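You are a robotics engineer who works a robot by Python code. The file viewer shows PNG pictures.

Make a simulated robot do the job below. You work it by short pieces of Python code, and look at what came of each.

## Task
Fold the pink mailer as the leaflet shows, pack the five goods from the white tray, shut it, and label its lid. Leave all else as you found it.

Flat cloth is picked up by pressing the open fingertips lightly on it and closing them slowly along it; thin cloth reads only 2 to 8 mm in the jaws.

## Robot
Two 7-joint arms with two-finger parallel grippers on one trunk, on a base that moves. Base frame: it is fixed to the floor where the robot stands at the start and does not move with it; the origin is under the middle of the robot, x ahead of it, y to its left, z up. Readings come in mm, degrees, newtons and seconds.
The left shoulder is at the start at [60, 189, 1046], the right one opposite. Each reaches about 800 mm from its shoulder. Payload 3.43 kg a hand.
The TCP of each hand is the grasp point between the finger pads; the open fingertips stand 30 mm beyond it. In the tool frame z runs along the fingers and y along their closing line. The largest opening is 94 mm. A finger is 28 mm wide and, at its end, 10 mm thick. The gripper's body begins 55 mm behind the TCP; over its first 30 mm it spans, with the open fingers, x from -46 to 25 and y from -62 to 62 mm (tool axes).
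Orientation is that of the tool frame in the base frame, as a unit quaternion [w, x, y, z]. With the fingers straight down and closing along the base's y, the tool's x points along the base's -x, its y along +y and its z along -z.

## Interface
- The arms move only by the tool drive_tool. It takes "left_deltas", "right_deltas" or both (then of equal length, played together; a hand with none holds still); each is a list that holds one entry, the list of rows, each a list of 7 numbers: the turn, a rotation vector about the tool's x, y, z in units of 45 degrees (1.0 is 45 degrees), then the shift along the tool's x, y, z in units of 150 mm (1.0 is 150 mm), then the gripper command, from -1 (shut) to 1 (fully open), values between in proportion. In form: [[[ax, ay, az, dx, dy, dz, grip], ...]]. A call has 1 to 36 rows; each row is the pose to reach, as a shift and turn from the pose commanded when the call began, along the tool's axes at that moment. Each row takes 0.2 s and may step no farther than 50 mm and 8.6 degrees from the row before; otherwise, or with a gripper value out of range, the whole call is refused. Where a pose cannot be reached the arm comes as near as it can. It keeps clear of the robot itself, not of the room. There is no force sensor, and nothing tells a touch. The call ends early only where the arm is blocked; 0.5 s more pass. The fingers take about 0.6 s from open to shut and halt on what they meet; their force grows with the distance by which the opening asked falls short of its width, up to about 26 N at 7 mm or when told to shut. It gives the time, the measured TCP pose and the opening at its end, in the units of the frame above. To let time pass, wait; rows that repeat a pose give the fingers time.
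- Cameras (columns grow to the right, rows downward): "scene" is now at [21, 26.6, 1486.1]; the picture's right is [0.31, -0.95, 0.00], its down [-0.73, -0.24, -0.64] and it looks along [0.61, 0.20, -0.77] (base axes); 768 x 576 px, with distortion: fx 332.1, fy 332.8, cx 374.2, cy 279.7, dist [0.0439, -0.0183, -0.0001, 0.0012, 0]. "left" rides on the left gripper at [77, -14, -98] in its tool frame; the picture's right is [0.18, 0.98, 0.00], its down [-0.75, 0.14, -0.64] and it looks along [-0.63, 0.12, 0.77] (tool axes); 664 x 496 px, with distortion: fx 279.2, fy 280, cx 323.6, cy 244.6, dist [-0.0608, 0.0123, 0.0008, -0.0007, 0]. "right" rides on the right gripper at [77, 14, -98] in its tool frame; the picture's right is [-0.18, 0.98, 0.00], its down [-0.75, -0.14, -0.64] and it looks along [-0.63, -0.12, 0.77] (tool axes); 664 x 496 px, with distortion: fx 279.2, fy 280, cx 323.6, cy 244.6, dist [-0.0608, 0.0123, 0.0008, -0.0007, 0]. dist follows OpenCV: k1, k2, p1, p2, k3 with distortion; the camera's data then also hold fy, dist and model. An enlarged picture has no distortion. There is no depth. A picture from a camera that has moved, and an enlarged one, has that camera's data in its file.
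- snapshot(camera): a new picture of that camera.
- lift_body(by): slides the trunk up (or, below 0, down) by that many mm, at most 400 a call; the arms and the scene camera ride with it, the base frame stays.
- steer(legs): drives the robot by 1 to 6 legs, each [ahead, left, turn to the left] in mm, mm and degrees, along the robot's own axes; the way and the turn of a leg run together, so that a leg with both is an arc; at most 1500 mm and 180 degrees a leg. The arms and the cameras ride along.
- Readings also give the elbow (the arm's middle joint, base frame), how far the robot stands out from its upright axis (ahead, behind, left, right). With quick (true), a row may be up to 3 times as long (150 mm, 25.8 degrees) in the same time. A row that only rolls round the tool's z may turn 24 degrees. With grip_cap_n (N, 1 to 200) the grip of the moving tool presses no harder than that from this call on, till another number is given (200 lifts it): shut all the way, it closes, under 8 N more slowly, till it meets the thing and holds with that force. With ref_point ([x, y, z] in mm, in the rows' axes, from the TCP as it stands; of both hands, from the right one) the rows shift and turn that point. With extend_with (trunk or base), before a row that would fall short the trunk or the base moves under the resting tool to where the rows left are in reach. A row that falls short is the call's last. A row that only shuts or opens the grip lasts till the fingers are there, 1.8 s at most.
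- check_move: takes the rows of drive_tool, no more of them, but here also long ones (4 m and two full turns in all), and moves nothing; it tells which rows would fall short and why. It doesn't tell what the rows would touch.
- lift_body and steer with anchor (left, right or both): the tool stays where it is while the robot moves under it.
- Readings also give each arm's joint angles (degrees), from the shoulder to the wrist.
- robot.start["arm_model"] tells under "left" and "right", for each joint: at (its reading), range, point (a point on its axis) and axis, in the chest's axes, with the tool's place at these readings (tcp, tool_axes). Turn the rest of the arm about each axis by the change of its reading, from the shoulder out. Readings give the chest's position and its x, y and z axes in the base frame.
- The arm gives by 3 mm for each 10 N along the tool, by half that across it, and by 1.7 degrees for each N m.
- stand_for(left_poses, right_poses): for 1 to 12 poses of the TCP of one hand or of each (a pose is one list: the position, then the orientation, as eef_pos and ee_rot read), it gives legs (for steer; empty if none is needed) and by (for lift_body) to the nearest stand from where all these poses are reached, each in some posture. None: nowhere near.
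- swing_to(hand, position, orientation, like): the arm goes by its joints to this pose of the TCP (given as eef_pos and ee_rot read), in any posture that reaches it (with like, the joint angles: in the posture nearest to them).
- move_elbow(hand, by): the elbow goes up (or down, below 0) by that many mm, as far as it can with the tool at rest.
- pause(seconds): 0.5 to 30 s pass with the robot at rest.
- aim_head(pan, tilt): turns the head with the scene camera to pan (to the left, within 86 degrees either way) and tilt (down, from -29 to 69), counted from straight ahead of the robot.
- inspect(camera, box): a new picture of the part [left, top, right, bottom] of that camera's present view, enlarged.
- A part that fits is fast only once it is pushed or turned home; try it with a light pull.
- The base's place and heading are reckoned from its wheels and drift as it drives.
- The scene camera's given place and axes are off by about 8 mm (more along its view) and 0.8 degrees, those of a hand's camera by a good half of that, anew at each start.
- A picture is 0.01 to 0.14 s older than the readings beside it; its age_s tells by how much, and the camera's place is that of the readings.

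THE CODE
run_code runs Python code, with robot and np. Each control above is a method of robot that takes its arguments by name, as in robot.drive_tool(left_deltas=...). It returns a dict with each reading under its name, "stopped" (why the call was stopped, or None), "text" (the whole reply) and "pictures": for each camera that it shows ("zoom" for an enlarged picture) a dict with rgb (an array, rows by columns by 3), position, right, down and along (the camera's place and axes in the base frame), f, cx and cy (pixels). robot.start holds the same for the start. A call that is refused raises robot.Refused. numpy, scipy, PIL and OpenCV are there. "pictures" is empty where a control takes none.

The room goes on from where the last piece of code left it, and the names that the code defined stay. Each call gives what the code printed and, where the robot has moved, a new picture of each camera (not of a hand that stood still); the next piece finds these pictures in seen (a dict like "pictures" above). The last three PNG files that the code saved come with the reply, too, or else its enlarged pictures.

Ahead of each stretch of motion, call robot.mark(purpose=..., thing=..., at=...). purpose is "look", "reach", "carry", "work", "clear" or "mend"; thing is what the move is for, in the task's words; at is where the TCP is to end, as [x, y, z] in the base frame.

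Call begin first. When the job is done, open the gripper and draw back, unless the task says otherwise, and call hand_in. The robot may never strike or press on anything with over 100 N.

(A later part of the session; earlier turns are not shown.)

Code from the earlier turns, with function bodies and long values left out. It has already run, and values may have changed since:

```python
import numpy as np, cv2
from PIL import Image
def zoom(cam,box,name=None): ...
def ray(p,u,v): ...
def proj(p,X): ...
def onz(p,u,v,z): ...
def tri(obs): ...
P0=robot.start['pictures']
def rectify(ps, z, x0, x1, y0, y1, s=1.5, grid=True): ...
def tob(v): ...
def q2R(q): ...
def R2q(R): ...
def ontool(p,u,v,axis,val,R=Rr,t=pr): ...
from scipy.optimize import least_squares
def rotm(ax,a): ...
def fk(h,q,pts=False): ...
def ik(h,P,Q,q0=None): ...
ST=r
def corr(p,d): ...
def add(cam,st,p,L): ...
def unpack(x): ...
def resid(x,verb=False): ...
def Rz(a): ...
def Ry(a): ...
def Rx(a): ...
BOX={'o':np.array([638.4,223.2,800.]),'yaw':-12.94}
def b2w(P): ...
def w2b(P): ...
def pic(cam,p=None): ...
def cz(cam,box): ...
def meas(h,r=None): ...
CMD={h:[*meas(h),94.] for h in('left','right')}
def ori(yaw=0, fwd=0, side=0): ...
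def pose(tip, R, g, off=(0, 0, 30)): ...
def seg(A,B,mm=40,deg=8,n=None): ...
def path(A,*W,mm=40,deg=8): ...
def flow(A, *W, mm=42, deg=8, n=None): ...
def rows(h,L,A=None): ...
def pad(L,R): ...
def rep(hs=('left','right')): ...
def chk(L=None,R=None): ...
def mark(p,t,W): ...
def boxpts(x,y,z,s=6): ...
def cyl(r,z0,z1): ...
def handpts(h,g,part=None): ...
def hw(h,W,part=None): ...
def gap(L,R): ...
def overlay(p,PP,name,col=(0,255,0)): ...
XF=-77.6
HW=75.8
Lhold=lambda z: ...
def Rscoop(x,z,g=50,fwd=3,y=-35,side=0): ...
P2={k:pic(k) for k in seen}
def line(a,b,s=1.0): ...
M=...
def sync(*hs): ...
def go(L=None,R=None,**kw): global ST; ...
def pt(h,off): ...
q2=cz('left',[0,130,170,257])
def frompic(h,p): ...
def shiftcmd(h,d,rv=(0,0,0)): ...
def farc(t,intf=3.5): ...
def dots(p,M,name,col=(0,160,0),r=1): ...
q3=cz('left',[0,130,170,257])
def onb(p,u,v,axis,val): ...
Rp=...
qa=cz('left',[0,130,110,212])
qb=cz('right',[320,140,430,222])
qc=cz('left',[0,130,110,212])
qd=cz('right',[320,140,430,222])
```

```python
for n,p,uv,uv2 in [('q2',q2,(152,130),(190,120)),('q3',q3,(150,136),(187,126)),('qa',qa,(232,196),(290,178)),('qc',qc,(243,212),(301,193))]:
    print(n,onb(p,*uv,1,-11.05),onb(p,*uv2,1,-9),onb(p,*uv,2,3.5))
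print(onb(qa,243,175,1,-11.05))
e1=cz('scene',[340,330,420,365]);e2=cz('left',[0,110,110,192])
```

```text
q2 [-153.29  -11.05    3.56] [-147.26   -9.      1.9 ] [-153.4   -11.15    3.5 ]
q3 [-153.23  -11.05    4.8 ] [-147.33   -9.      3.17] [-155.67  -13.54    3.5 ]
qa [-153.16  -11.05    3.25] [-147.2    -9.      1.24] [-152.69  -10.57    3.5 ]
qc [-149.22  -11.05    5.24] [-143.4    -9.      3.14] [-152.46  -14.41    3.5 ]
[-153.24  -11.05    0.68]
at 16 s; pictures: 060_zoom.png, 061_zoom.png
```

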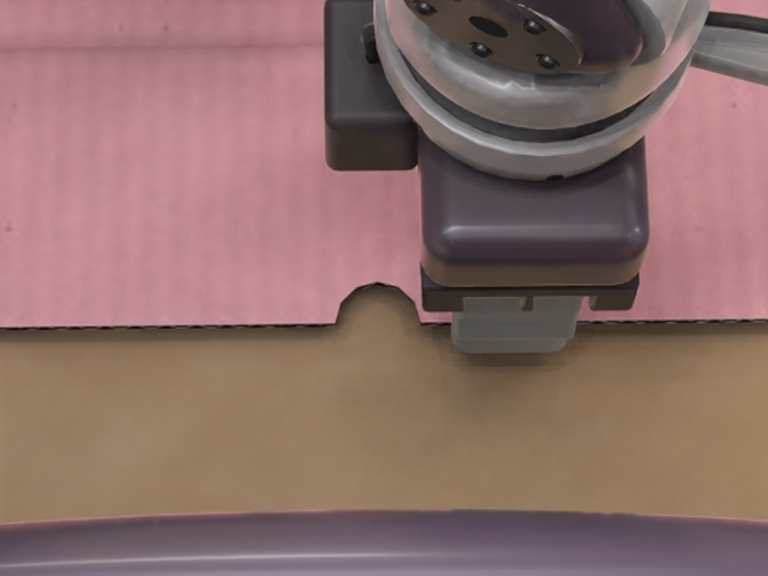

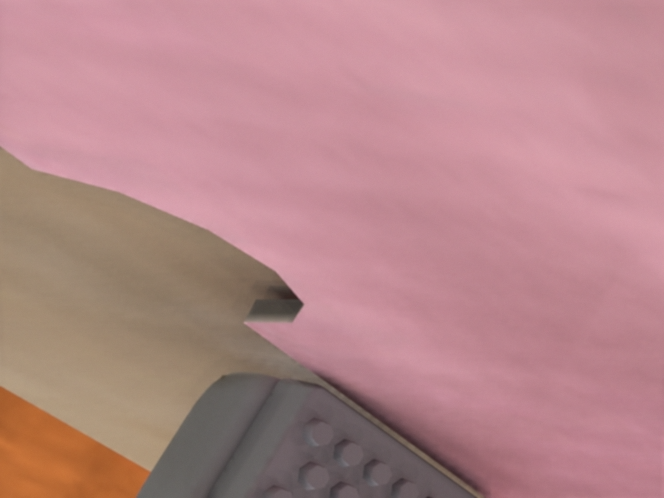

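```python
for n,p in [('q2',q2),('q3',q3),('qa',qa),('qc',qc),('e2',e2)]:
    print(n,w2b(p['position']),(np.array([p['right'],p['along']])*57.3).ravel(),p['f'],p['cx'],p['cy'])
qq=dict(qc);[qq.__setitem__(k,qa[k]) for k in('position','right','down','along')]
print(onb(qq,243,212,1,-11.05))
for p in(qb,qd):print(w2b(p['position']),(np.array([p['right'],p['along']])*57.3).ravel())
rep()
dots(cz('right',[40,0,400,270]),M,'o1.png')
```

```text
q2 [ -6.36 138.29  83.17] [ 56.93  -3.4   -5.57  -5.12 -53.57 -19.68] 973.9 1208.7 440.9
q3 [ -6.4  138.49  83.07] [ 56.92  -3.38  -5.63  -5.13 -53.59 -19.63] 973.9 1208.7 440.9
qa [ -5.95 139.21  82.66] [ 56.93  -3.37  -5.57  -5.09 -53.6  -19.61] 1473.6 1829.1 662.5
qc [ -5.73 137.71  82.28] [ 56.93  -3.16  -5.67  -4.94 -53.55 -19.79] 1473.6 1829.1 662.5
e2 [ -5.73 137.71  82.28] [ 56.93  -3.16  -5.67  -4.94 -53.55 -19.79] 1470.5 1828.0 773.0
[-151.5   -11.05    4.83]
[-145.67 -112.73  126.48] [-52.5   22.83  -2.48  16.57  33.4  -43.51]
[-144.6  -112.9   131.67] [-52.57  22.65  -2.6   16.56  33.42 -43.5 ]
left tip [13.3  4.9 10. ] err [0.2 1.2 4.8] rot err [-0.2 -0.3  0.5] w 59.7 q [ -11.   45.   41.   80.   76.   31. -151.]
right tip [-124.3  -33.2    7.4] err [-1.9  1.8  0.1] rot err [ 0.  -0.1  0.4] w 49.9 q [-34.  16.  68.  90. -32.   3. -24.]
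at 16 s; pictures: o1.png
```

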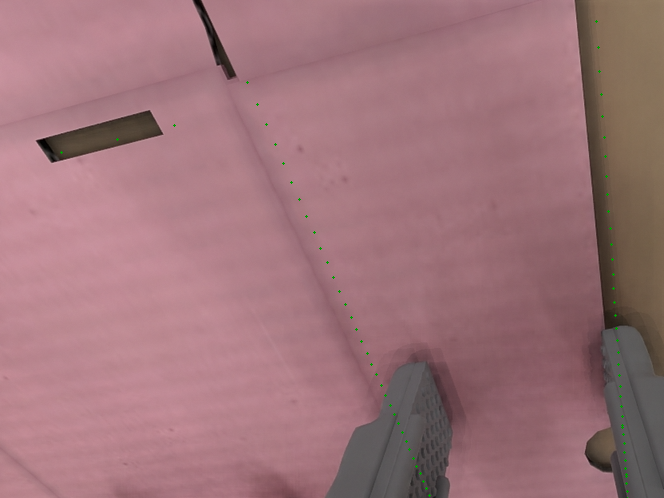

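```python
f1=cz('scene',[265,262,385,358]);f2=cz('scene',[380,262,500,358])
```

```text
at 16 s; pictures: 063_zoom.png, 064_zoom.png
```

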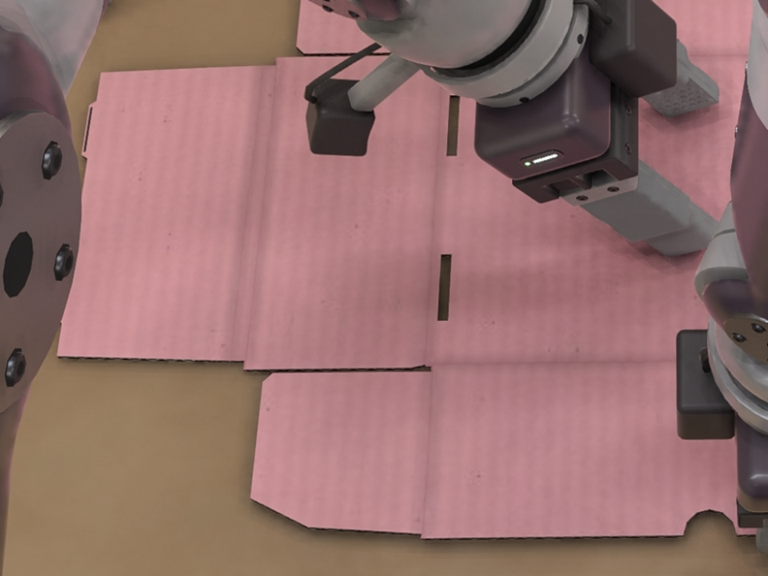

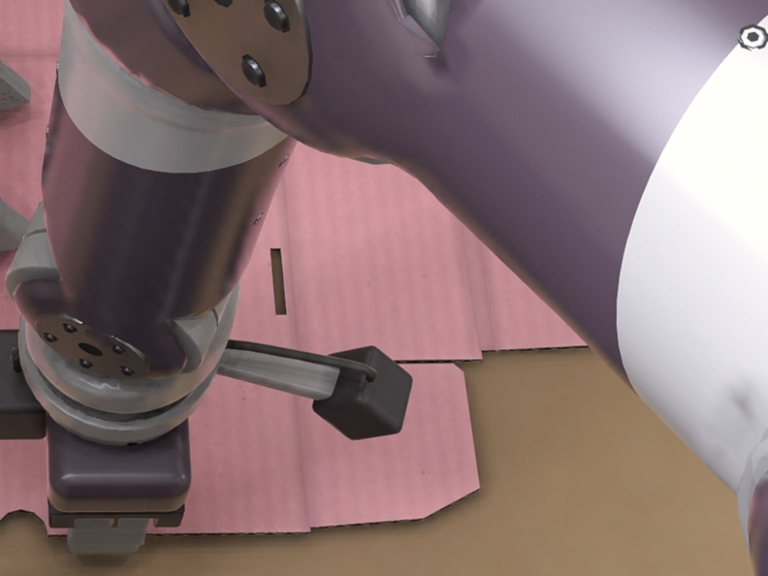

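```python
def fitbox(obs,apply=True,dz=False):
    # obs: (picture,u,v,(X,Y,Z))
    def f(x):
        out=[]
        for p,u,v,X in obs:
            Pw=BOX['o']+np.array([x[0],x[1],x[3] if dz else 0])+Rz(BOX['yaw']+x[2])@np.array(X,float);oo,d=ray(p,u,v);out+=list(np.cross(Pw-oo,d))
        return np.array(out)
    s=least_squares(f,np.zeros(4 if dz else 3));e=np.linalg.norm(s.fun.reshape(-1,3),axis=1)
    print('shift(box frame)',np.array([s.x[0],s.x[1],0])@Rz(BOX['yaw']),'dyaw',s.x[2:].round(2),'res',e.round(1))
    if apply: BOX['o']=BOX['o']+np.array([s.x[0],s.x[1],0]);BOX['yaw']+=s.x[2]
T=2.6
fitbox([(f1,454.5,96,(56.15,114.4,T)),(f1,451.5,155.5,(24.9,114.4,T)),(f1,446,254.5,(-24.9,114.4,T)),(f1,443,320.5,(-56.15,114.4,T)),(f1,244,368,(-77.7,198.6,T)),(f1,276,58,(77.7,198.6,T)),(f1,58,356,(-70.7,279.8,T)),
(f2,275.5,248.5,(-24.9,-114.4,T)),(f2,281.5,314.5,(-56.15,-114.4,T)),(f2,482,358,(-77.7,-198.6,T))])
print(BOX)
print(onb(f1,421,537,0,-153.4),onb(f1,251,497,0,-135.9),onb(f1,251,497,1,190),onb(f2,480,488,1,-190),onb(f2,310,531,1,-118.5))
g1=cz('right',[40,0,400,270]);dots(g1,M+[0,0,.8],'o1.png')
```

```text
shift(box frame) [ 1.3  -0.06  0.  ] dyaw [0.45] res [0.2 0.1 0.2 0.2 0.4 0.2 0.6 0.3 0.3 0.3]
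{'o': array([639.65, 222.85, 800.  ]), 'yaw': np.float64(-12.489003908892489)}
[-153.4   118.15    5.87] [-135.9   189.11    6.61] [-134.57  190.      2.66] [-135.19 -190.      2.4 ] [-151.85 -118.5     0.01]
at 16 s; pictures: o1.png
```

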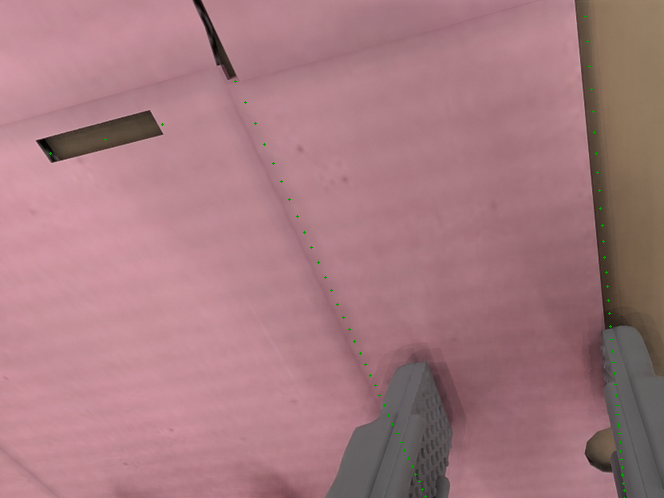

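```python
def farc(t,intf): 
    t=np.radians(t);return Rscoop(XF-(HW-intf)*np.cos(t),(HW-intf)*np.sin(t)+0.2,g=50,fwd=5)
mark('mend','front wall of the pink mailer',farc(34,7))
Rp=path(CMD['right'],(Rscoop(-158,6,fwd=5),6),(Rscoop(-158,0.2,fwd=5),3),(farc(0,5),4))+[farc(t,i) for t,i in((3,6),(9,6.5),(17,7),(26,7),(34,7))]
go(None,Rp);rep(['right'])
qe=cz('left',[0,110,220,275])
```

```text
right tip [-111.7  -34.4   41.5] err [-2.   0.5  0.7] rot err [ 0.1 -0.   0.2] w 49.9 q [-34.  11.  64.  96. -30.   5. -27.]
at 19 s; pictures: scene, right, 067_zoom.png
```

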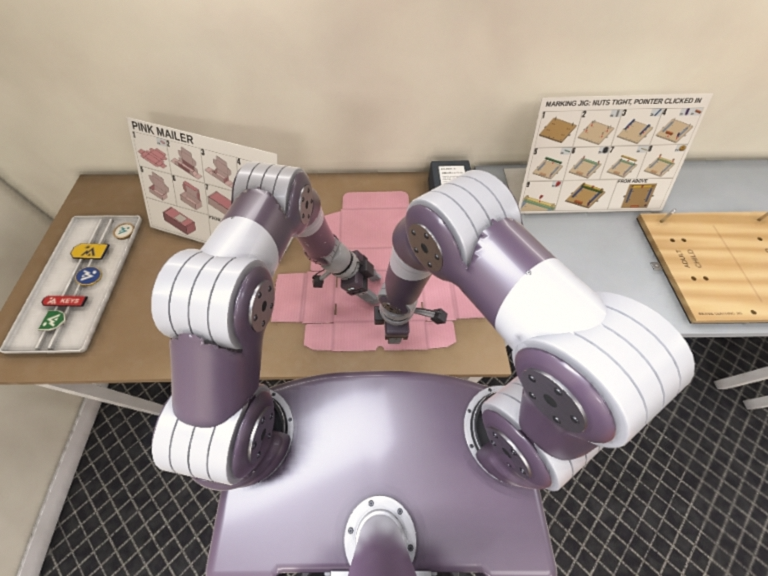

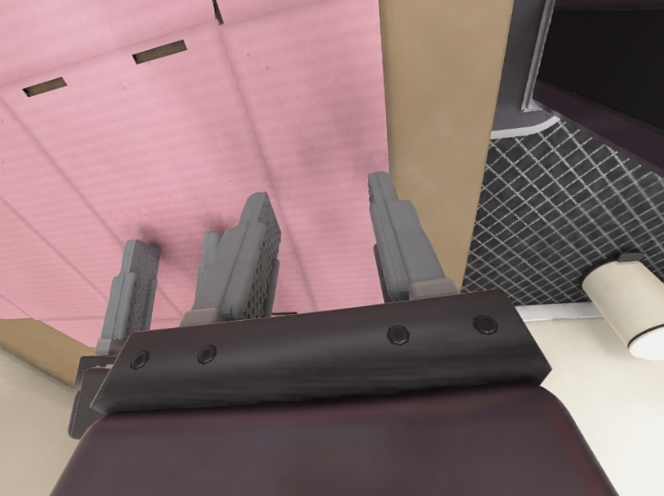

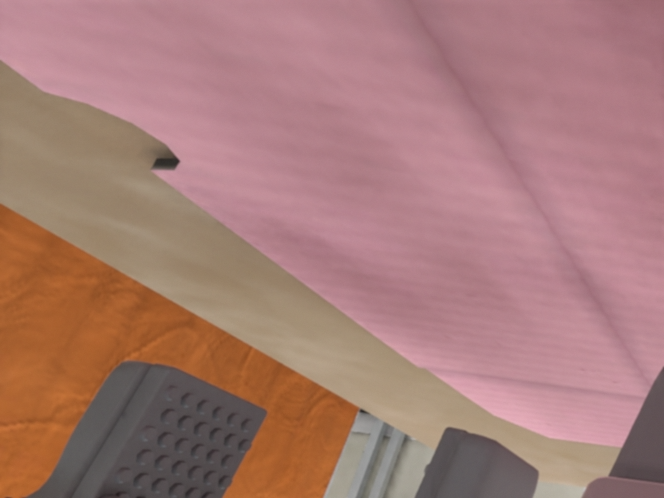

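```python
f1=cz('scene',[265,262,385,358]);f2=cz('scene',[380,262,500,358]);f3=cz('left',[0,130,110,212])
```

```text
at 19 s; pictures: 069_zoom.png, 070_zoom.png, 071_zoom.png
```

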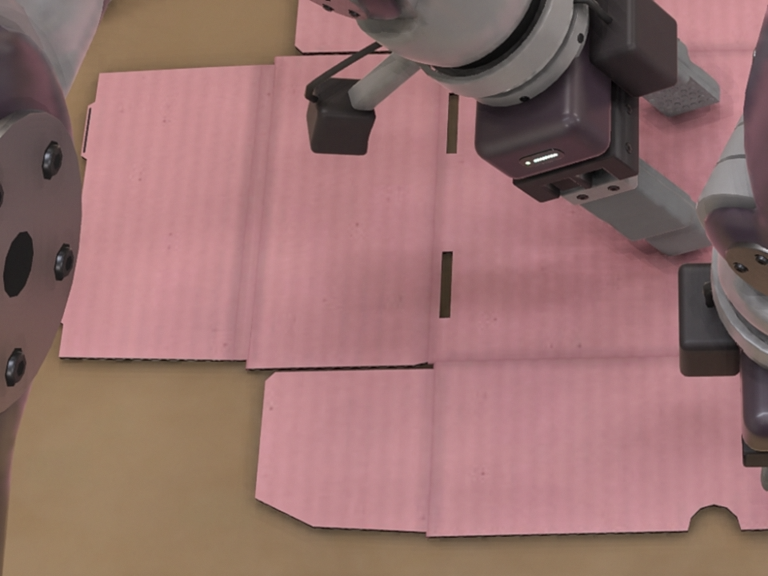

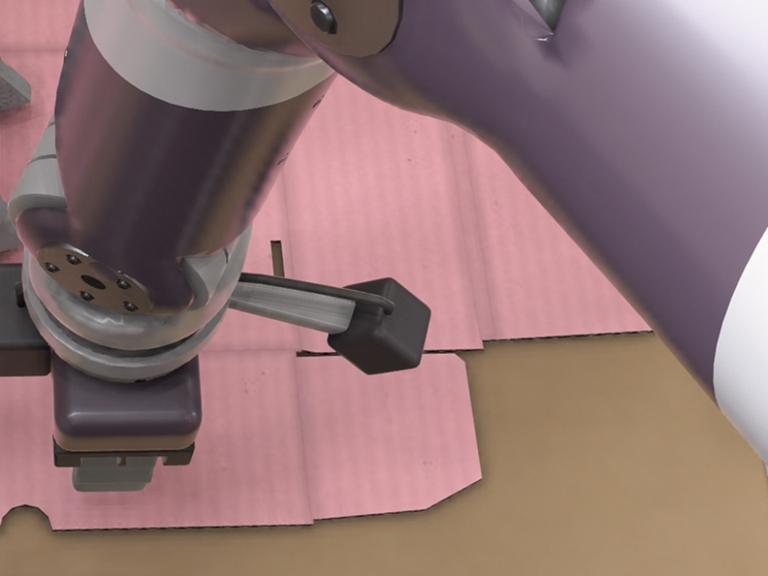

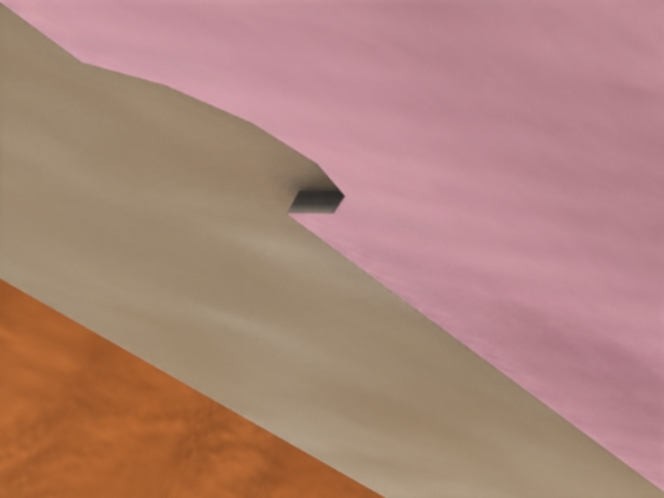

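```python
fitbox([(f1,453.5,93.5,(56.15,114.4,T)),(f1,451.5,153,(24.9,114.4,T)),(f1,447,252,(-24.9,114.4,T)),(f1,444.5,317.5,(-56.15,114.4,T)),(f1,246,367,(-77.7,198.6,T)),(f1,274,57,(77.7,198.6,T)),(f1,59,357,(-70.7,279.8,T)),
(f2,275.5,240.5,(-24.9,-114.4,T)),(f2,483,349,(-77.7,-198.6,T))])
shiftcmd('right',(-1.7,0.6,0.4))
def up(W,d): return [W[0]+Rz(BOX['yaw'])@np.array(d,float),W[1],W[2]]
Rs=lambda x,z:Rscoop(x,z,fwd=6,y=-30)
mark('mend','front wall of the pink mailer',Rs(-142,11))
Rp=flow(CMD['right'],Rs(-157,16),Rs(-159,3),mm=15)+[Rs(-158,0.9),Rs(-155,0.9),Rs(-151,0.9),Rs(-147,1.2),Rs(-144.5,4.5),Rs(-142,11)]
go([up(CMD['left'],(0,0,-1.2)),up(CMD['left'],(0,0,-2.4))],Rp);rep()
f3=cz('left',[0,130,130,227]);f4=cz('right',[300,120,450,232])
```

```text
shift(box frame) [ 2.64 -0.23  0.  ] dyaw [0.58] res [0.2 0.2 0.1 0.1 0.4 0.3 0.3 0.4 0.4]
left tip [10.4  4.7  9.8] err [1.2 0.9 7. ] rot err [-0.3 -0.3  0.5] w 59.5 q [ -11.   45.   41.   79.   76.   31. -151.]
right tip [-116.9  -31.2   12.7] err [ 0.2 -1.1 -0.9] rot err [-0.1  0.   0.1] w 49.9 q [-35.  10.  76.  84. -35.   6. -21.]
at 22 s; pictures: scene, right, 073_zoom.png, 074_zoom.png
```

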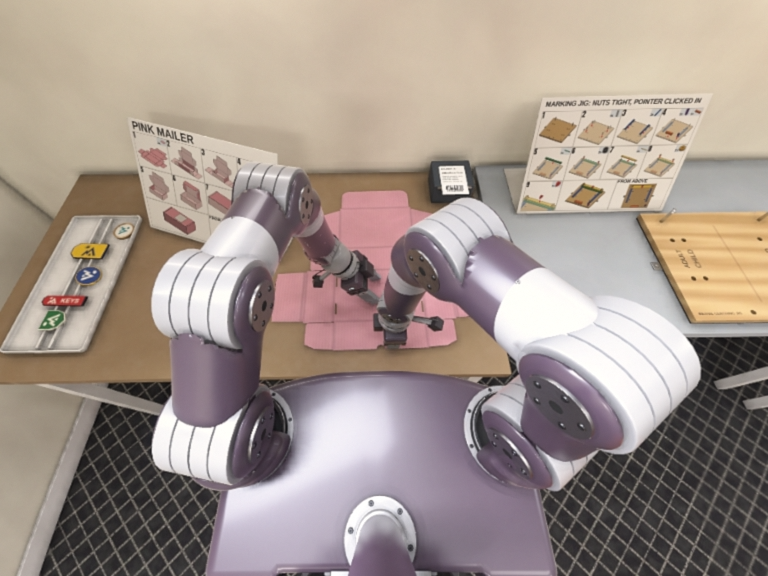

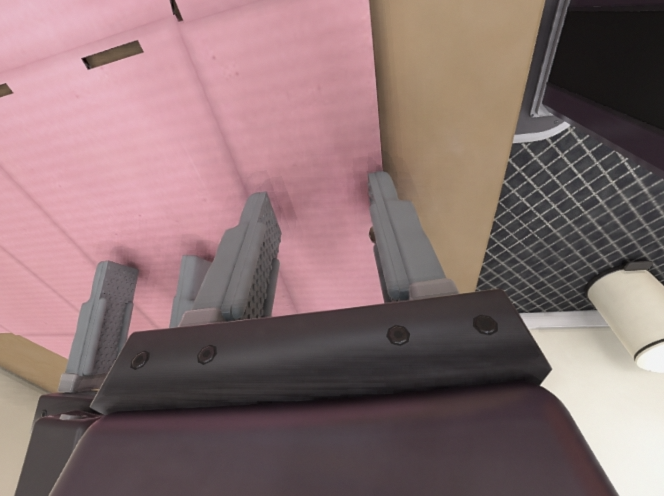

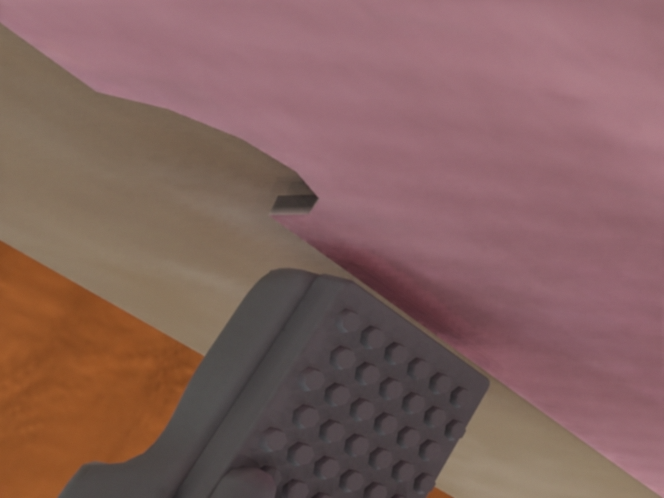

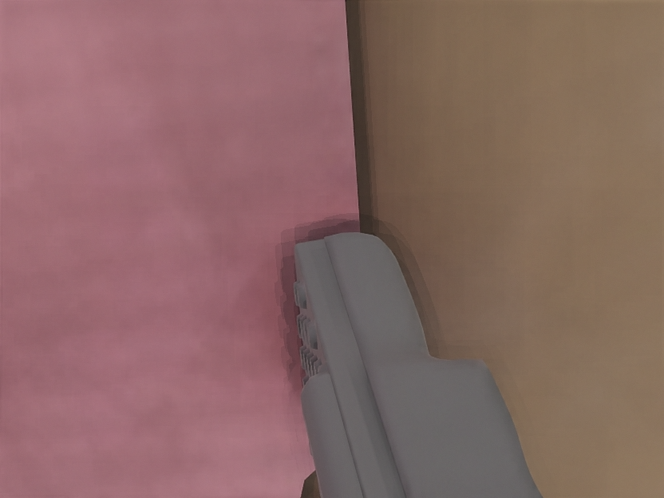

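```python
f1=cz('scene',[265,262,385,358]);f2=cz('scene',[380,262,520,385])
pr_=pic('right')
print([onb(pr_,*uv,2,0).round(1) for uv in[(531,5),(517,130),(478,285)]])
print([onb(pic('right',P2['right']) if 0 else P2['right'],*uv,2,0).round(1) for uv in[(462,5),(454,135),(443,280)]])
ps=pic('scene');print([onb(ps,*uv,2,0).round(1) for uv in[(10,383),(150,382),(500,374),(511,374),(487,230)]])
for pp,uv in[(pr_,(545,100)),(P2['right'],(520,97))]: pass
print('column',w2b(tri([(pr_,546,101),(P2['right'],521,98),(P0['right'],290,4)][:2])[0]))
print('robot',w2b([*ST['robot x, y, heading'][:2],0]))
f3=cz('right',[470,0,664,220])
```

```text
[array([-207.4, -100.6,    0. ]), array([-212.3,  -53.9,    0. ]), array([-211.5,   53.6,    0. ])]
[array([-211.2, -105.2,    0. ]), array([-211.4,  -53.9,    0. ]), array([-212.4,   52. ,    0. ])]
[array([-208.3,  866.7,   -0. ]), array([-214.5,  541.8,    0. ]), array([-215.1, -281.6,    0. ]), array([-215.5, -307.3,    0. ]), array([ 210.8, -331. ,   -0. ])]
column [-588.4   139.95 -644.16]
robot [-418.33   11.87 -800.  ]
at 22 s; pictures: 076_zoom.png, 077_zoom.png, 078_zoom.png
```

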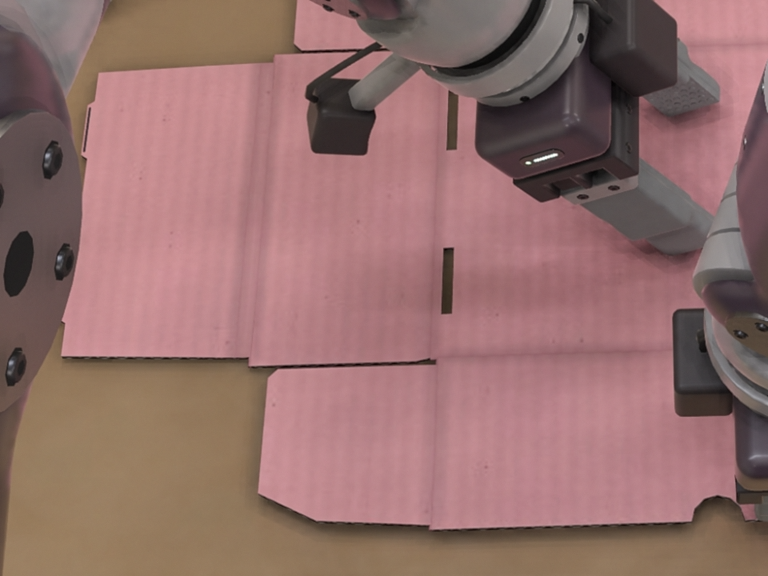

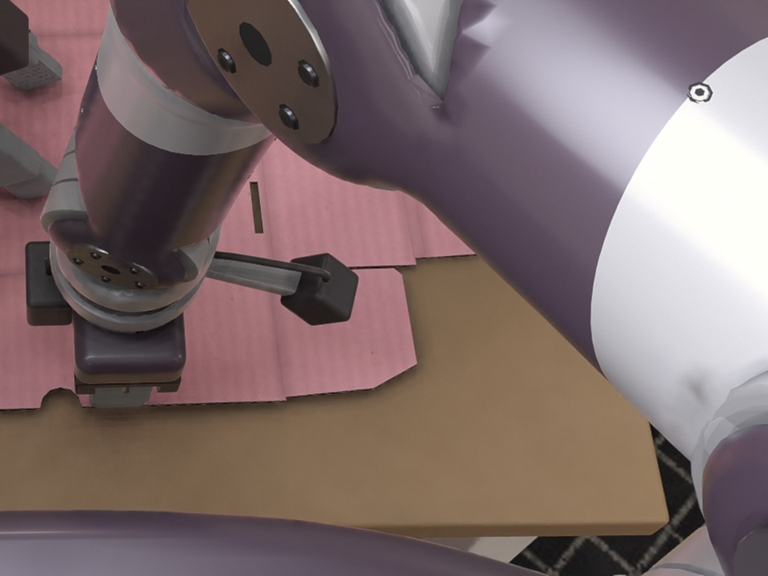

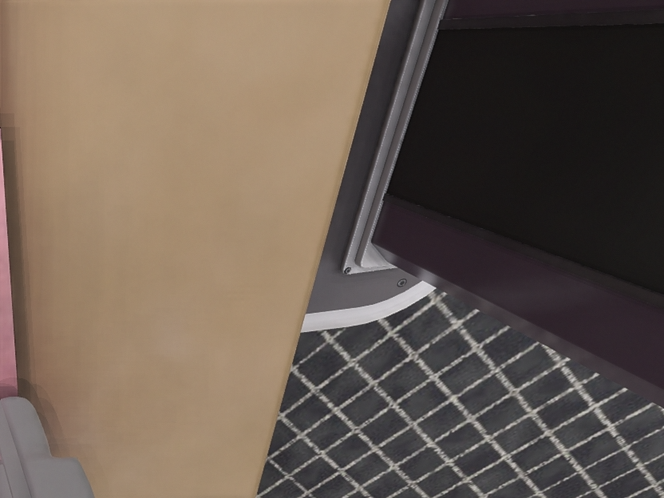

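```python
TE=[b2w([-211.5,0,0]),-12.6]
fitbox([(f1,451.5,150,(24.9,114.4,T)),(f1,448.5,248,(-24.9,114.4,T)),(f1,446.5,313.5,(-56.15,114.4,T)),(f1,249,365,(-77.7,198.6,T)),(f1,273,55,(77.7,198.6,T)),(f1,62,356,(-70.7,279.8,T)),
(f2,253.5,182,(-24.9,-114.4,T)),(f2,259.5,233,(-56.15,-114.4,T)),(f2,416,264,(-77.7,-198.6,T))])
print(w2b(TE[0]))
mark('carry','pink mailer blank to the table edge',up(CMD['left'],(-88,0,3)))
go([up(CMD['left'],(0,0,1.5)),up(CMD['left'],(0,0,3))],None)
def chestT(r=None):
    r=r or ST;x,y,h=r['robot x, y, heading'];return np.array([x,y,0.]),Rz(h)
def drive(legs,**kw):
    global ST
    p0,R0=chestT();ST=robot.steer(legs=legs,**kw);p1,R1=chestT()
    for h in CMD:
        if kw.get('anchor') in(h,'both'):continue
        CMD[h][0]=p1+R1@R0.T@(CMD[h][0]-p0);CMD[h][1]=R1@R0.T@CMD[h][1]
    print(ST['stopped'],ST['robot x, y, heading'])
drive([[-88,0,0]]);rep()
```

```text
shift(box frame) [ 2.65 -0.06  0.  ] dyaw [0.57] res [0.4 0.2 0.1 0.3 0.4 0.5 0.2 0.2 0.2]
[-214.14    2.21    0.  ]
stopped in leg 1: the robot was blocked; the commanded pose is now the measured one [191.0, 332.3, -12.6]
left tip [-33.5   4.5   9.8] err [ 6.1 -1.3  4. ] rot err [ 0.  -0.   0.3] w 60.1 q [ -11.   45.   40.   80.   75.   31. -150.]
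right tip [-162.2  -27.8   13.7] err [ 3.9 -1.3  0.1] rot err [-0.1  0.   0.3] w 49.9 q [-35.   9.  77.  84. -36.   6. -21.]
at 24 s; pictures: scene, right, left
```

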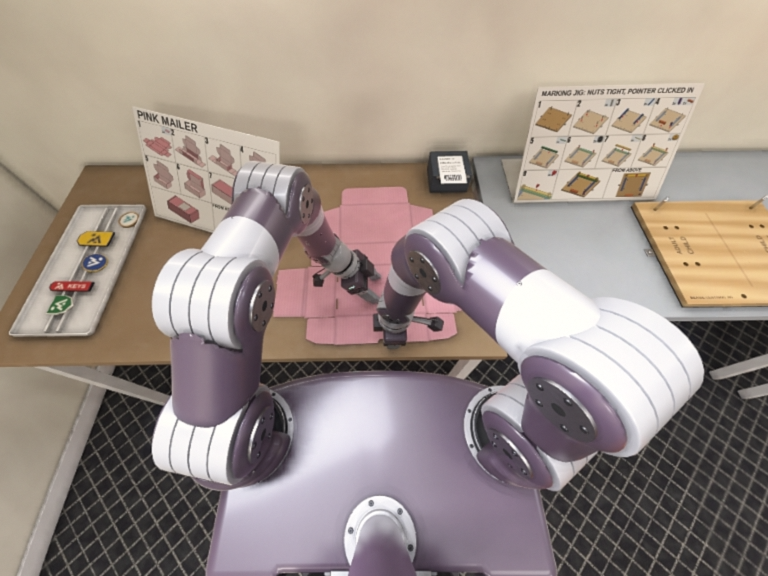

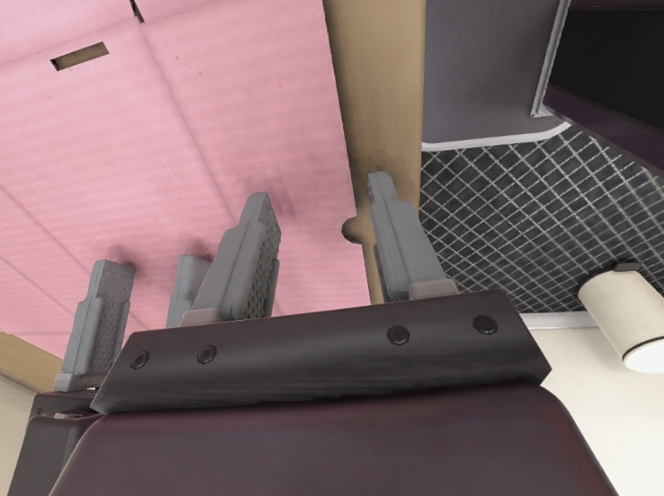

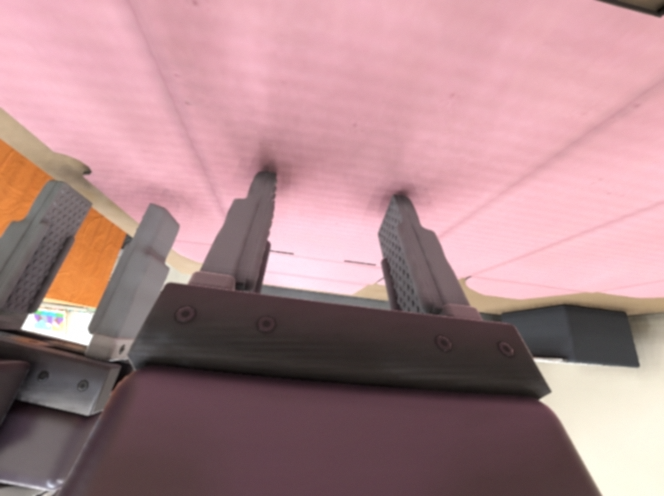

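```python
print(ST['text'])
sync()
f1=cz('scene',[265,255,385,351]);f2=cz('scene',[380,255,520,370]);f3=cz('right',[40,0,440,300])
```

```text
time_s: 24.4
left_eef_pos: [616.2, 247.1, 835.7]
left_ee_rot: [0.161, 0.754, 0.603, -0.204]
left_gripper_width: 60.1
left_joint angles: [-10.9, 44.9, 40.4, 79.5, 74.8, 30.8, -149.7]
left_elbow: [542.4, 393.0, 1267.2]
right_eef_pos: [477.2, 226.8, 843.5]
right_ee_rot: [0.032, -0.63, 0.775, -0.041]
right_gripper_width: 49.9
right_joint angles: [-34.9, 8.9, 77.2, 84.1, -35.5, 6.0, -20.9]
right_elbow: [373.6, 201.1, 1307.7]
trunk travel left (down, up): [-747.0, 243.0]
robot x, y, heading: [191.0, 332.3, -12.6]
stands out: [484.0, 252.0, 266.0, 280.0]
chest position: [192.9, 328.9, 1173.1]
chest axes: [[0.9754, -0.2202, -0.0017], [0.2202, 0.9755, -0.0002], [0.0017, -0.0002, 1.0]]
head pan, tilt: [0.1, 60.0]
stopped in leg 1: the robot was blocked; the commanded pose is now the measured one
at 24 s; pictures: 082_zoom.png, 083_zoom.png, 084_zoom.png
```

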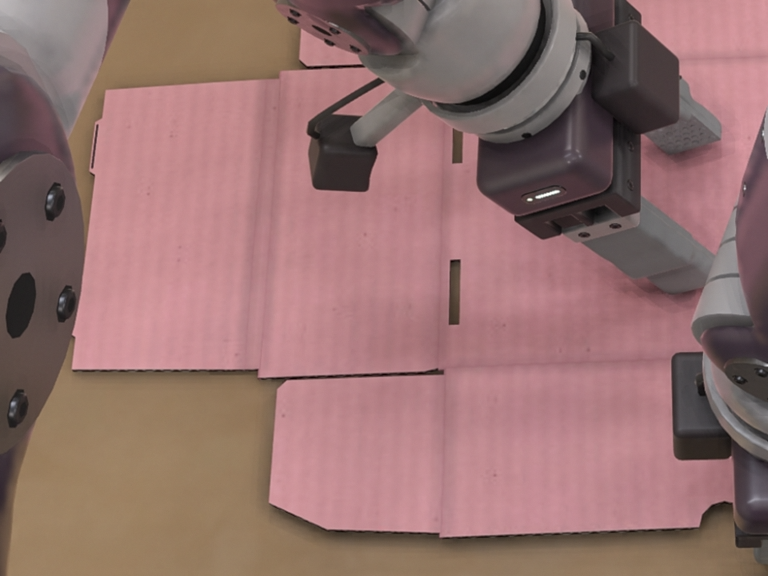

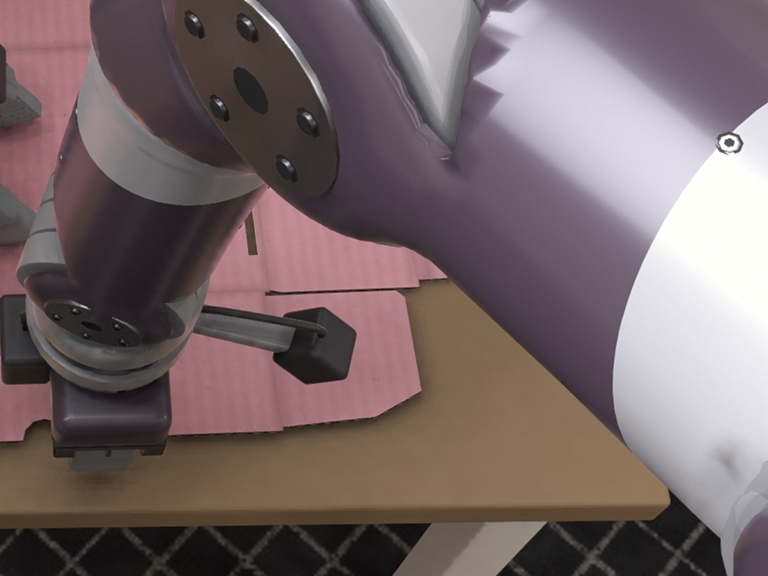

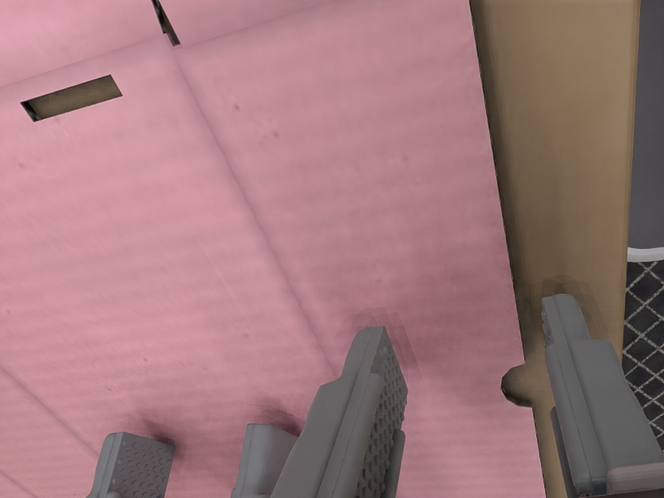

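```python
fitbox([(f1,457.5,163,(24.9,114.4,T)),(f1,455.5,260,(-24.9,114.4,T)),(f1,454,324.5,(-56.15,114.4,T)),(f1,258,377,(-77.7,198.6,T)),(f1,280,72,(77.7,198.6,T)),(f1,72,369,(-70.7,279.8,T)),
(f2,253.5,254.5,(-56.15,-114.4,T)),(f2,419,286,(-77.7,-198.6,T)),(f3,28.5,111,(-24.9,-114.4,T)),(f3,116.5,85,(-56.15,-114.4,T))])
print(BOX,w2b(TE[0]))
print([onb(f3,*uv,2,0).round(1) for uv in[(640,5),(628,245)]],[onb(f2,*uv,2,0).round(1) for uv in[(5,516),(660,507)]])
rep();print(w2b([*ST['robot x, y, heading'][:2],0]))
```

```text
shift(box frame) [-27.27  -1.6    0.  ] dyaw [0.51] res [0.3 0.1 0.1 0.1 0.5 0.3 0.2 0.5 0.1 0.6]
{'o': array([617.7 , 225.24, 800.  ]), 'yaw': np.float64(-10.823594731278188)} [-186.82    5.48    0.  ]
[array([-188.8, -102.2,    0. ]), array([-187.4,  -47.7,    0. ])] [array([-189.5,   21.5,    0. ]), array([-198., -297.,    0.])]
left tip [-6.2  6.1  9.8] err [0. 0. 0.] rot err [0. 0. 0.] w 60.1 q [ -11.   45.   40.   80.   75.   31. -150.]
right tip [-135.2  -25.    13.7] err [0. 0. 0.] rot err [0. 0. 0.] w 49.9 q [-35.   9.  77.  84. -36.   6. -21.]
[-439.21   25.02 -800.  ]
at 24 s; pictures: none, as the robot has not moved
```

```python
def Rramp(x,z,fwd=25,y=-30,side=0,d=12): return pose([x,y,z],ori(90,fwd,side),0,(0,-10,d))
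for fwd,side,y in((25,0,-30),(15,0,-30),(25,0,-90),(20,20,-80)):
  for dx in(-60,-20,20):
    Rp=path(CMD['right'],Rramp(-160+dx,1,fwd,y,side))
    print(fwd,side,y,dx,end=' ');chk(None,Rp)
```

```text
25 0 -30 -60 3 rows: right hand would fall short: row 2, 3 (row 2: the arm would meet the robot's body; short by 17.0 mm and 3.0 degrees; the last pose is in reach with the trunk moved by -450.0 mm; with extend_with the robot looks for a place from which the rows are in reach)
25 0 -30 -20 3 rows: right hand would fall short: row 3 (row 3: the arm would meet the robot's body; short by 22.0 mm and 6.0 degrees; the last pose is in reach with the trunk moved by -250.0 mm; with extend_with the robot looks for a place from which the rows are in reach)
25 0 -30 20 3 rows: every row is in reach
15 0 -30 -60 3 rows: right hand would fall short: row 3 (row 3: the arm would meet the robot's body; short by 36.0 mm and 3.0 degrees; the last pose is in reach with the trunk moved by -250.0 mm; with extend_with the robot looks for a place from which the rows are in reach)
15 0 -30 -20 2 rows: right hand would fall short: row 2 (row 2: the arm would meet the robot's body; short by 4.0 mm and 1.0 degrees; the last pose is in reach with the trunk moved by 50.0 mm; with extend_with the robot looks for a place from which the rows are in reach)
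15 0 -30 20 2 rows: every row is in reach
25 0 -90 -60 4 rows: right hand would fall short: row 3, 4 (row 3: the arm would meet the robot's body; short by 29.0 mm and 5.0 degrees; the last pose is in reach with the trunk moved by -650.0 mm; with extend_with the robot looks for a place from which the rows are in reach)
25 0 -90 -20 3 rows: right hand would fall short: row 3 (row 3: the arm would meet the robot's body; short by 30.0 mm and 6.0 degrees; the last pose is in reach with the trunk moved by 150.0 mm; with extend_with the robot looks for a place from which the rows are in reach)
25 0 -90 20 3 rows: every row is in reach
20 20 -80 -60 4 rows: right hand would fall short: row 2, 3, 4 (row 2: joint 3, 5 at its end (1 is at the shoulder); short by 25.0 mm and 6.0 degrees; the last pose is in reach with the trunk moved by 100.0 mm; with extend_with the robot looks for a place from which the rows are in reach)
20 20 -80 -20 4 rows: right hand would fall short: row 2, 3, 4 (row 2: joint 3 at its end (1 is at the shoulder); short by 22.0 mm and 6.0 degrees; the last pose is in reach with the trunk moved by 50.0 mm; with extend_with the robot looks for a place from which the rows are in reach)
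20 20 -80 20 4 rows: every row is in reach
at 24 s; pictures: scene
```

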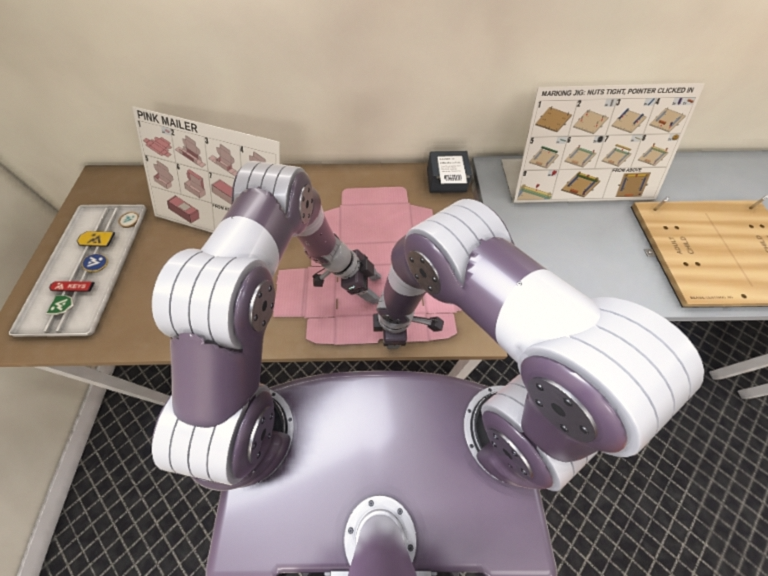

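```python
mark('mend','pink mailer blank',Lhold(10))
go([up(CMD['left'],(0,0,4)),up(CMD['left'],(0,0,9))],None)
drive([[-75,0,0]]);rep()
Lh=lambda x,y,z,side=-30,g=60:pose([x,y,z],ori(-90,0,side),g,(14,0,30))
La=flow(CMD['left'],Lh(25,10,12),Lh(35,10,5),mm=35)+[Lh(35,10,2),Lh(35,10,-1.5)]
chk(La)
```

```text
None [117.8, 348.1, -12.6]
left tip [-81.    8.7  19.2] err [0.  0.8 0.4] rot err [-0.1  0.1  0.1] w 60.1 q [ -11.   44.   40.   81.   74.   31. -149.]
right tip [-212.6  -22.4   12.6] err [-2.6  0.8 -1.1] rot err [-0.  -0.   0.2] w 49.9 q [-35.   9.  77.  84. -36.   6. -21.]
6 rows: every row is in reach
at 27 s; pictures: scene, right, left
```

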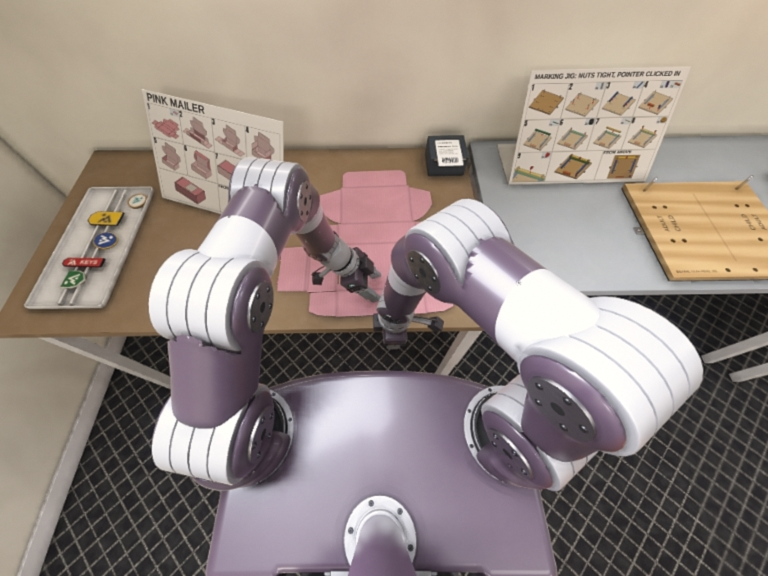

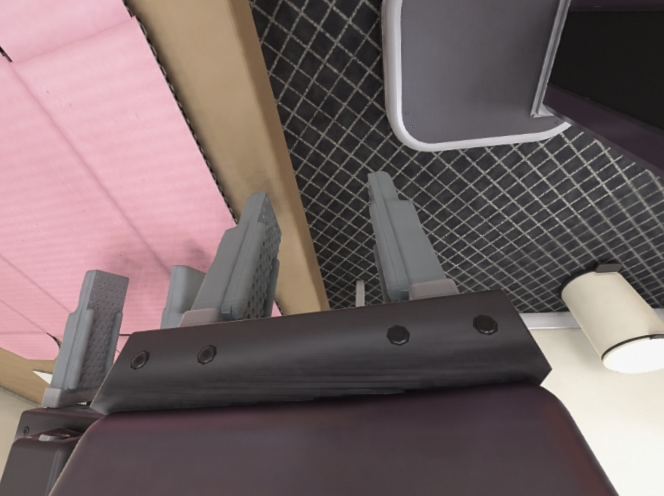

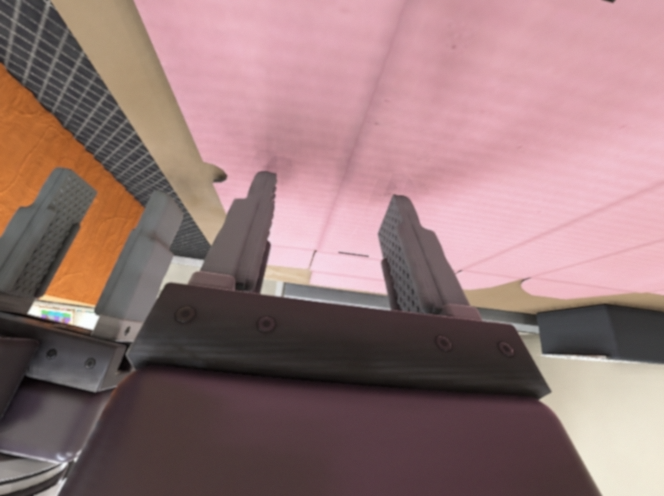

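```python
shiftcmd('right',(-1.8,0.5,-.6))
def moved(W,d,yaw=0,c=None):
    c=W[0] if c is None else b2w(c);return [c+Rz(yaw)@(W[0]-c)+Rz(BOX['yaw'])@np.array(d,float),Rz(yaw)@W[1],W[2]]
Le=moved(La[-1],(-60,0,0),-1.7,(35,10,0))
Lp=La+seg(La[-1],Le,8)
Rp=flow(CMD['right'],Rramp(-222,32),n=8)
mark('carry','pink mailer blank to the table edge',Le)
go(Lp,Rp);rep()
f1=cz('scene',[265,245,385,341]);f2=cz('scene',[375,240,505,345])
```

```text
left tip [-24.2   2.    9.6] err [1.  4.1 4.1] rot err [ 0.1 -0.2  0.3] w 59.2 q [ -10.   56.   29.   71.   61.   34. -134.]
right tip [-222.1  -29.1   10.7] err [ 2.   0.9 -0.4] rot err [ 0.1  1.4 -0. ] w 0.1 q [ -46.   -4.   96.   84. -130.   21.   84.]
at 30 s; pictures: scene, right, left, 103_zoom.png, 104_zoom.png
```

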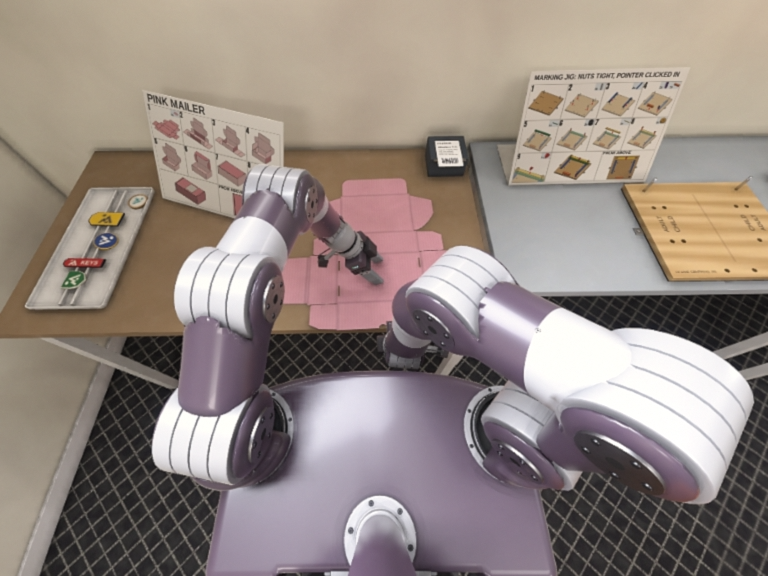

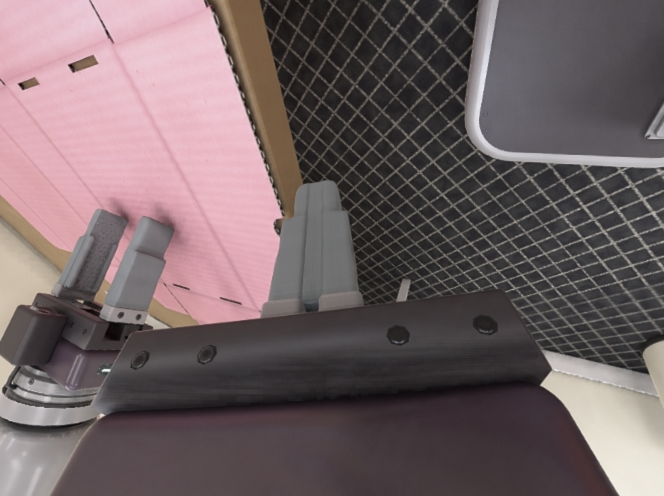

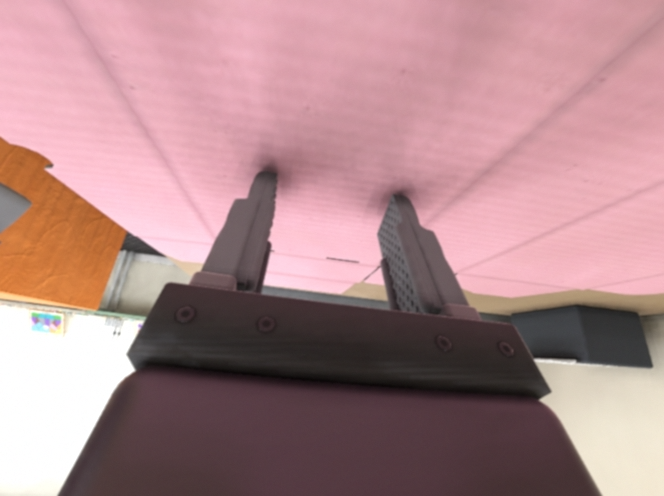

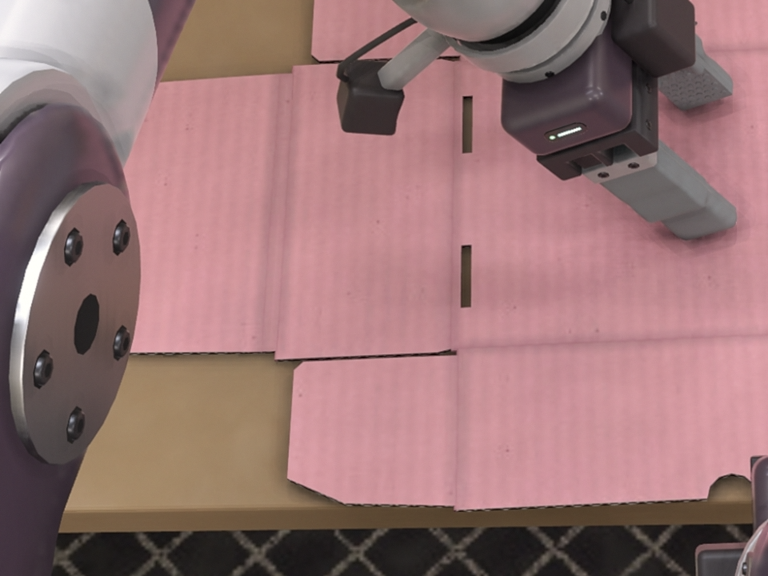

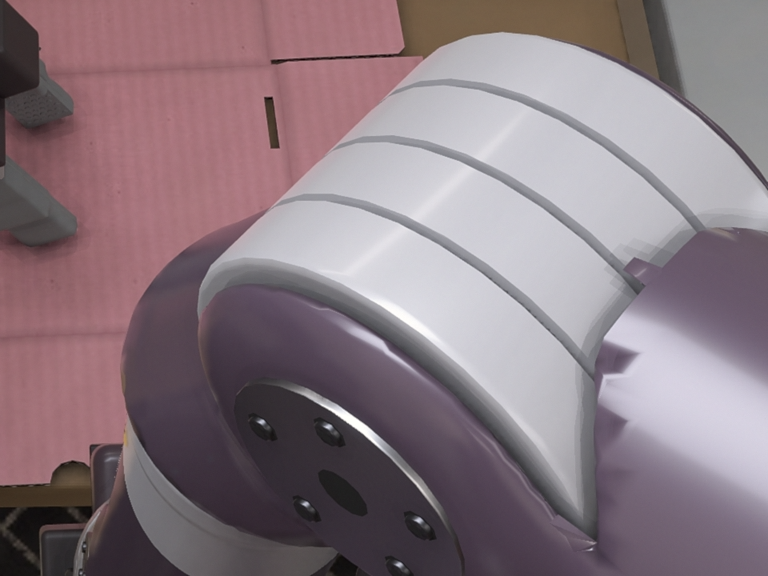

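```python
fitbox([(f1,468,96.5,(56.15,114.4,T)),(f1,467.5,152.5,(24.9,114.4,T)),(f1,466.5,245.5,(-24.9,114.4,T)),(f1,465.5,307.5,(-56.15,114.4,T)),(f1,275,358,(-77.7,198.6,T)),(f1,293,66,(77.7,198.6,T)),
(f2,268.5,97,(56.15,-114.4,T)),(f2,274.5,148.5,(24.9,-114.4,T)),(f2,421,57,(77.7,-198.6,T))])
print(BOX,w2b(TE[0]))
print([onb(f1,*uv,2,0).round(1) for uv in[(65,513),(700,506)]])
rep();print(w2b([*ST['robot x, y, heading'][:2],0]))
```

```text
shift(box frame) [-35.77  -1.03   0.  ] dyaw [0.41] res [0.4 0.4 0.3 0.2 0.4 0.4 0.2 0.6 1.1]
{'o': array([582.37, 230.95, 800.  ]), 'yaw': np.float64(-10.409820294184183)} [-151.     7.6    0. ]
[array([-144.8,  284.5,    0. ]), array([-154.6,   14. ,    0. ])]
left tip [11.6  3.   9.6] err [1.  4.1 4.1] rot err [ 0.1 -0.2  0.3] w 59.2 q [ -10.   56.   29.   71.   61.   34. -134.]
right tip [-186.5  -26.7   10.7] err [ 2.   0.9 -0.4] rot err [ 0.1  1.4 -0. ] w 0.1 q [ -46.   -4.   96.   84. -130.   21.   84.]
[-477.88   31.22 -800.  ]
at 30 s; pictures: none, as the robot has not moved
```

```python
shiftcmd('left',(0,3,0));shiftcmd('right',(1,0.5,-.2),(0,0.7,0))
La=[Lh(14,4,5),Lh(30,0,9),Lh(40,-3,6),Lh(41,-3,1.5),Lh(41,-3,-2)]
Le=moved(La[-1],(-42,0,0),-2,(41,-3,0))
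mark('carry','pink mailer blank to the table edge',Le)
go(La+seg(La[-1],Le,8),seg(CMD['right'],Rramp(-186,24),n=8));rep()
f1=cz('scene',[265,245,385,345]);f2=cz('right',[10,0,370,270])
```

```text
left tip [  2.4 -15.6  10.4] err [ 3.7 -0.4  5.3] rot err [-0.2 -0.1  0.3] w 59.2 q [ -13.   54.   33.   69.   64.   33. -134.]
right tip [-185.4  -29.2    7.2] err [2.6 0.9 4. ] rot err [ 0.1  1.  -0.4] w 0.1 q [ -46.   -2.   96.   84. -134.   23.   87.]
at 33 s; pictures: scene, right, left, 107_zoom.png, 108_zoom.png
```

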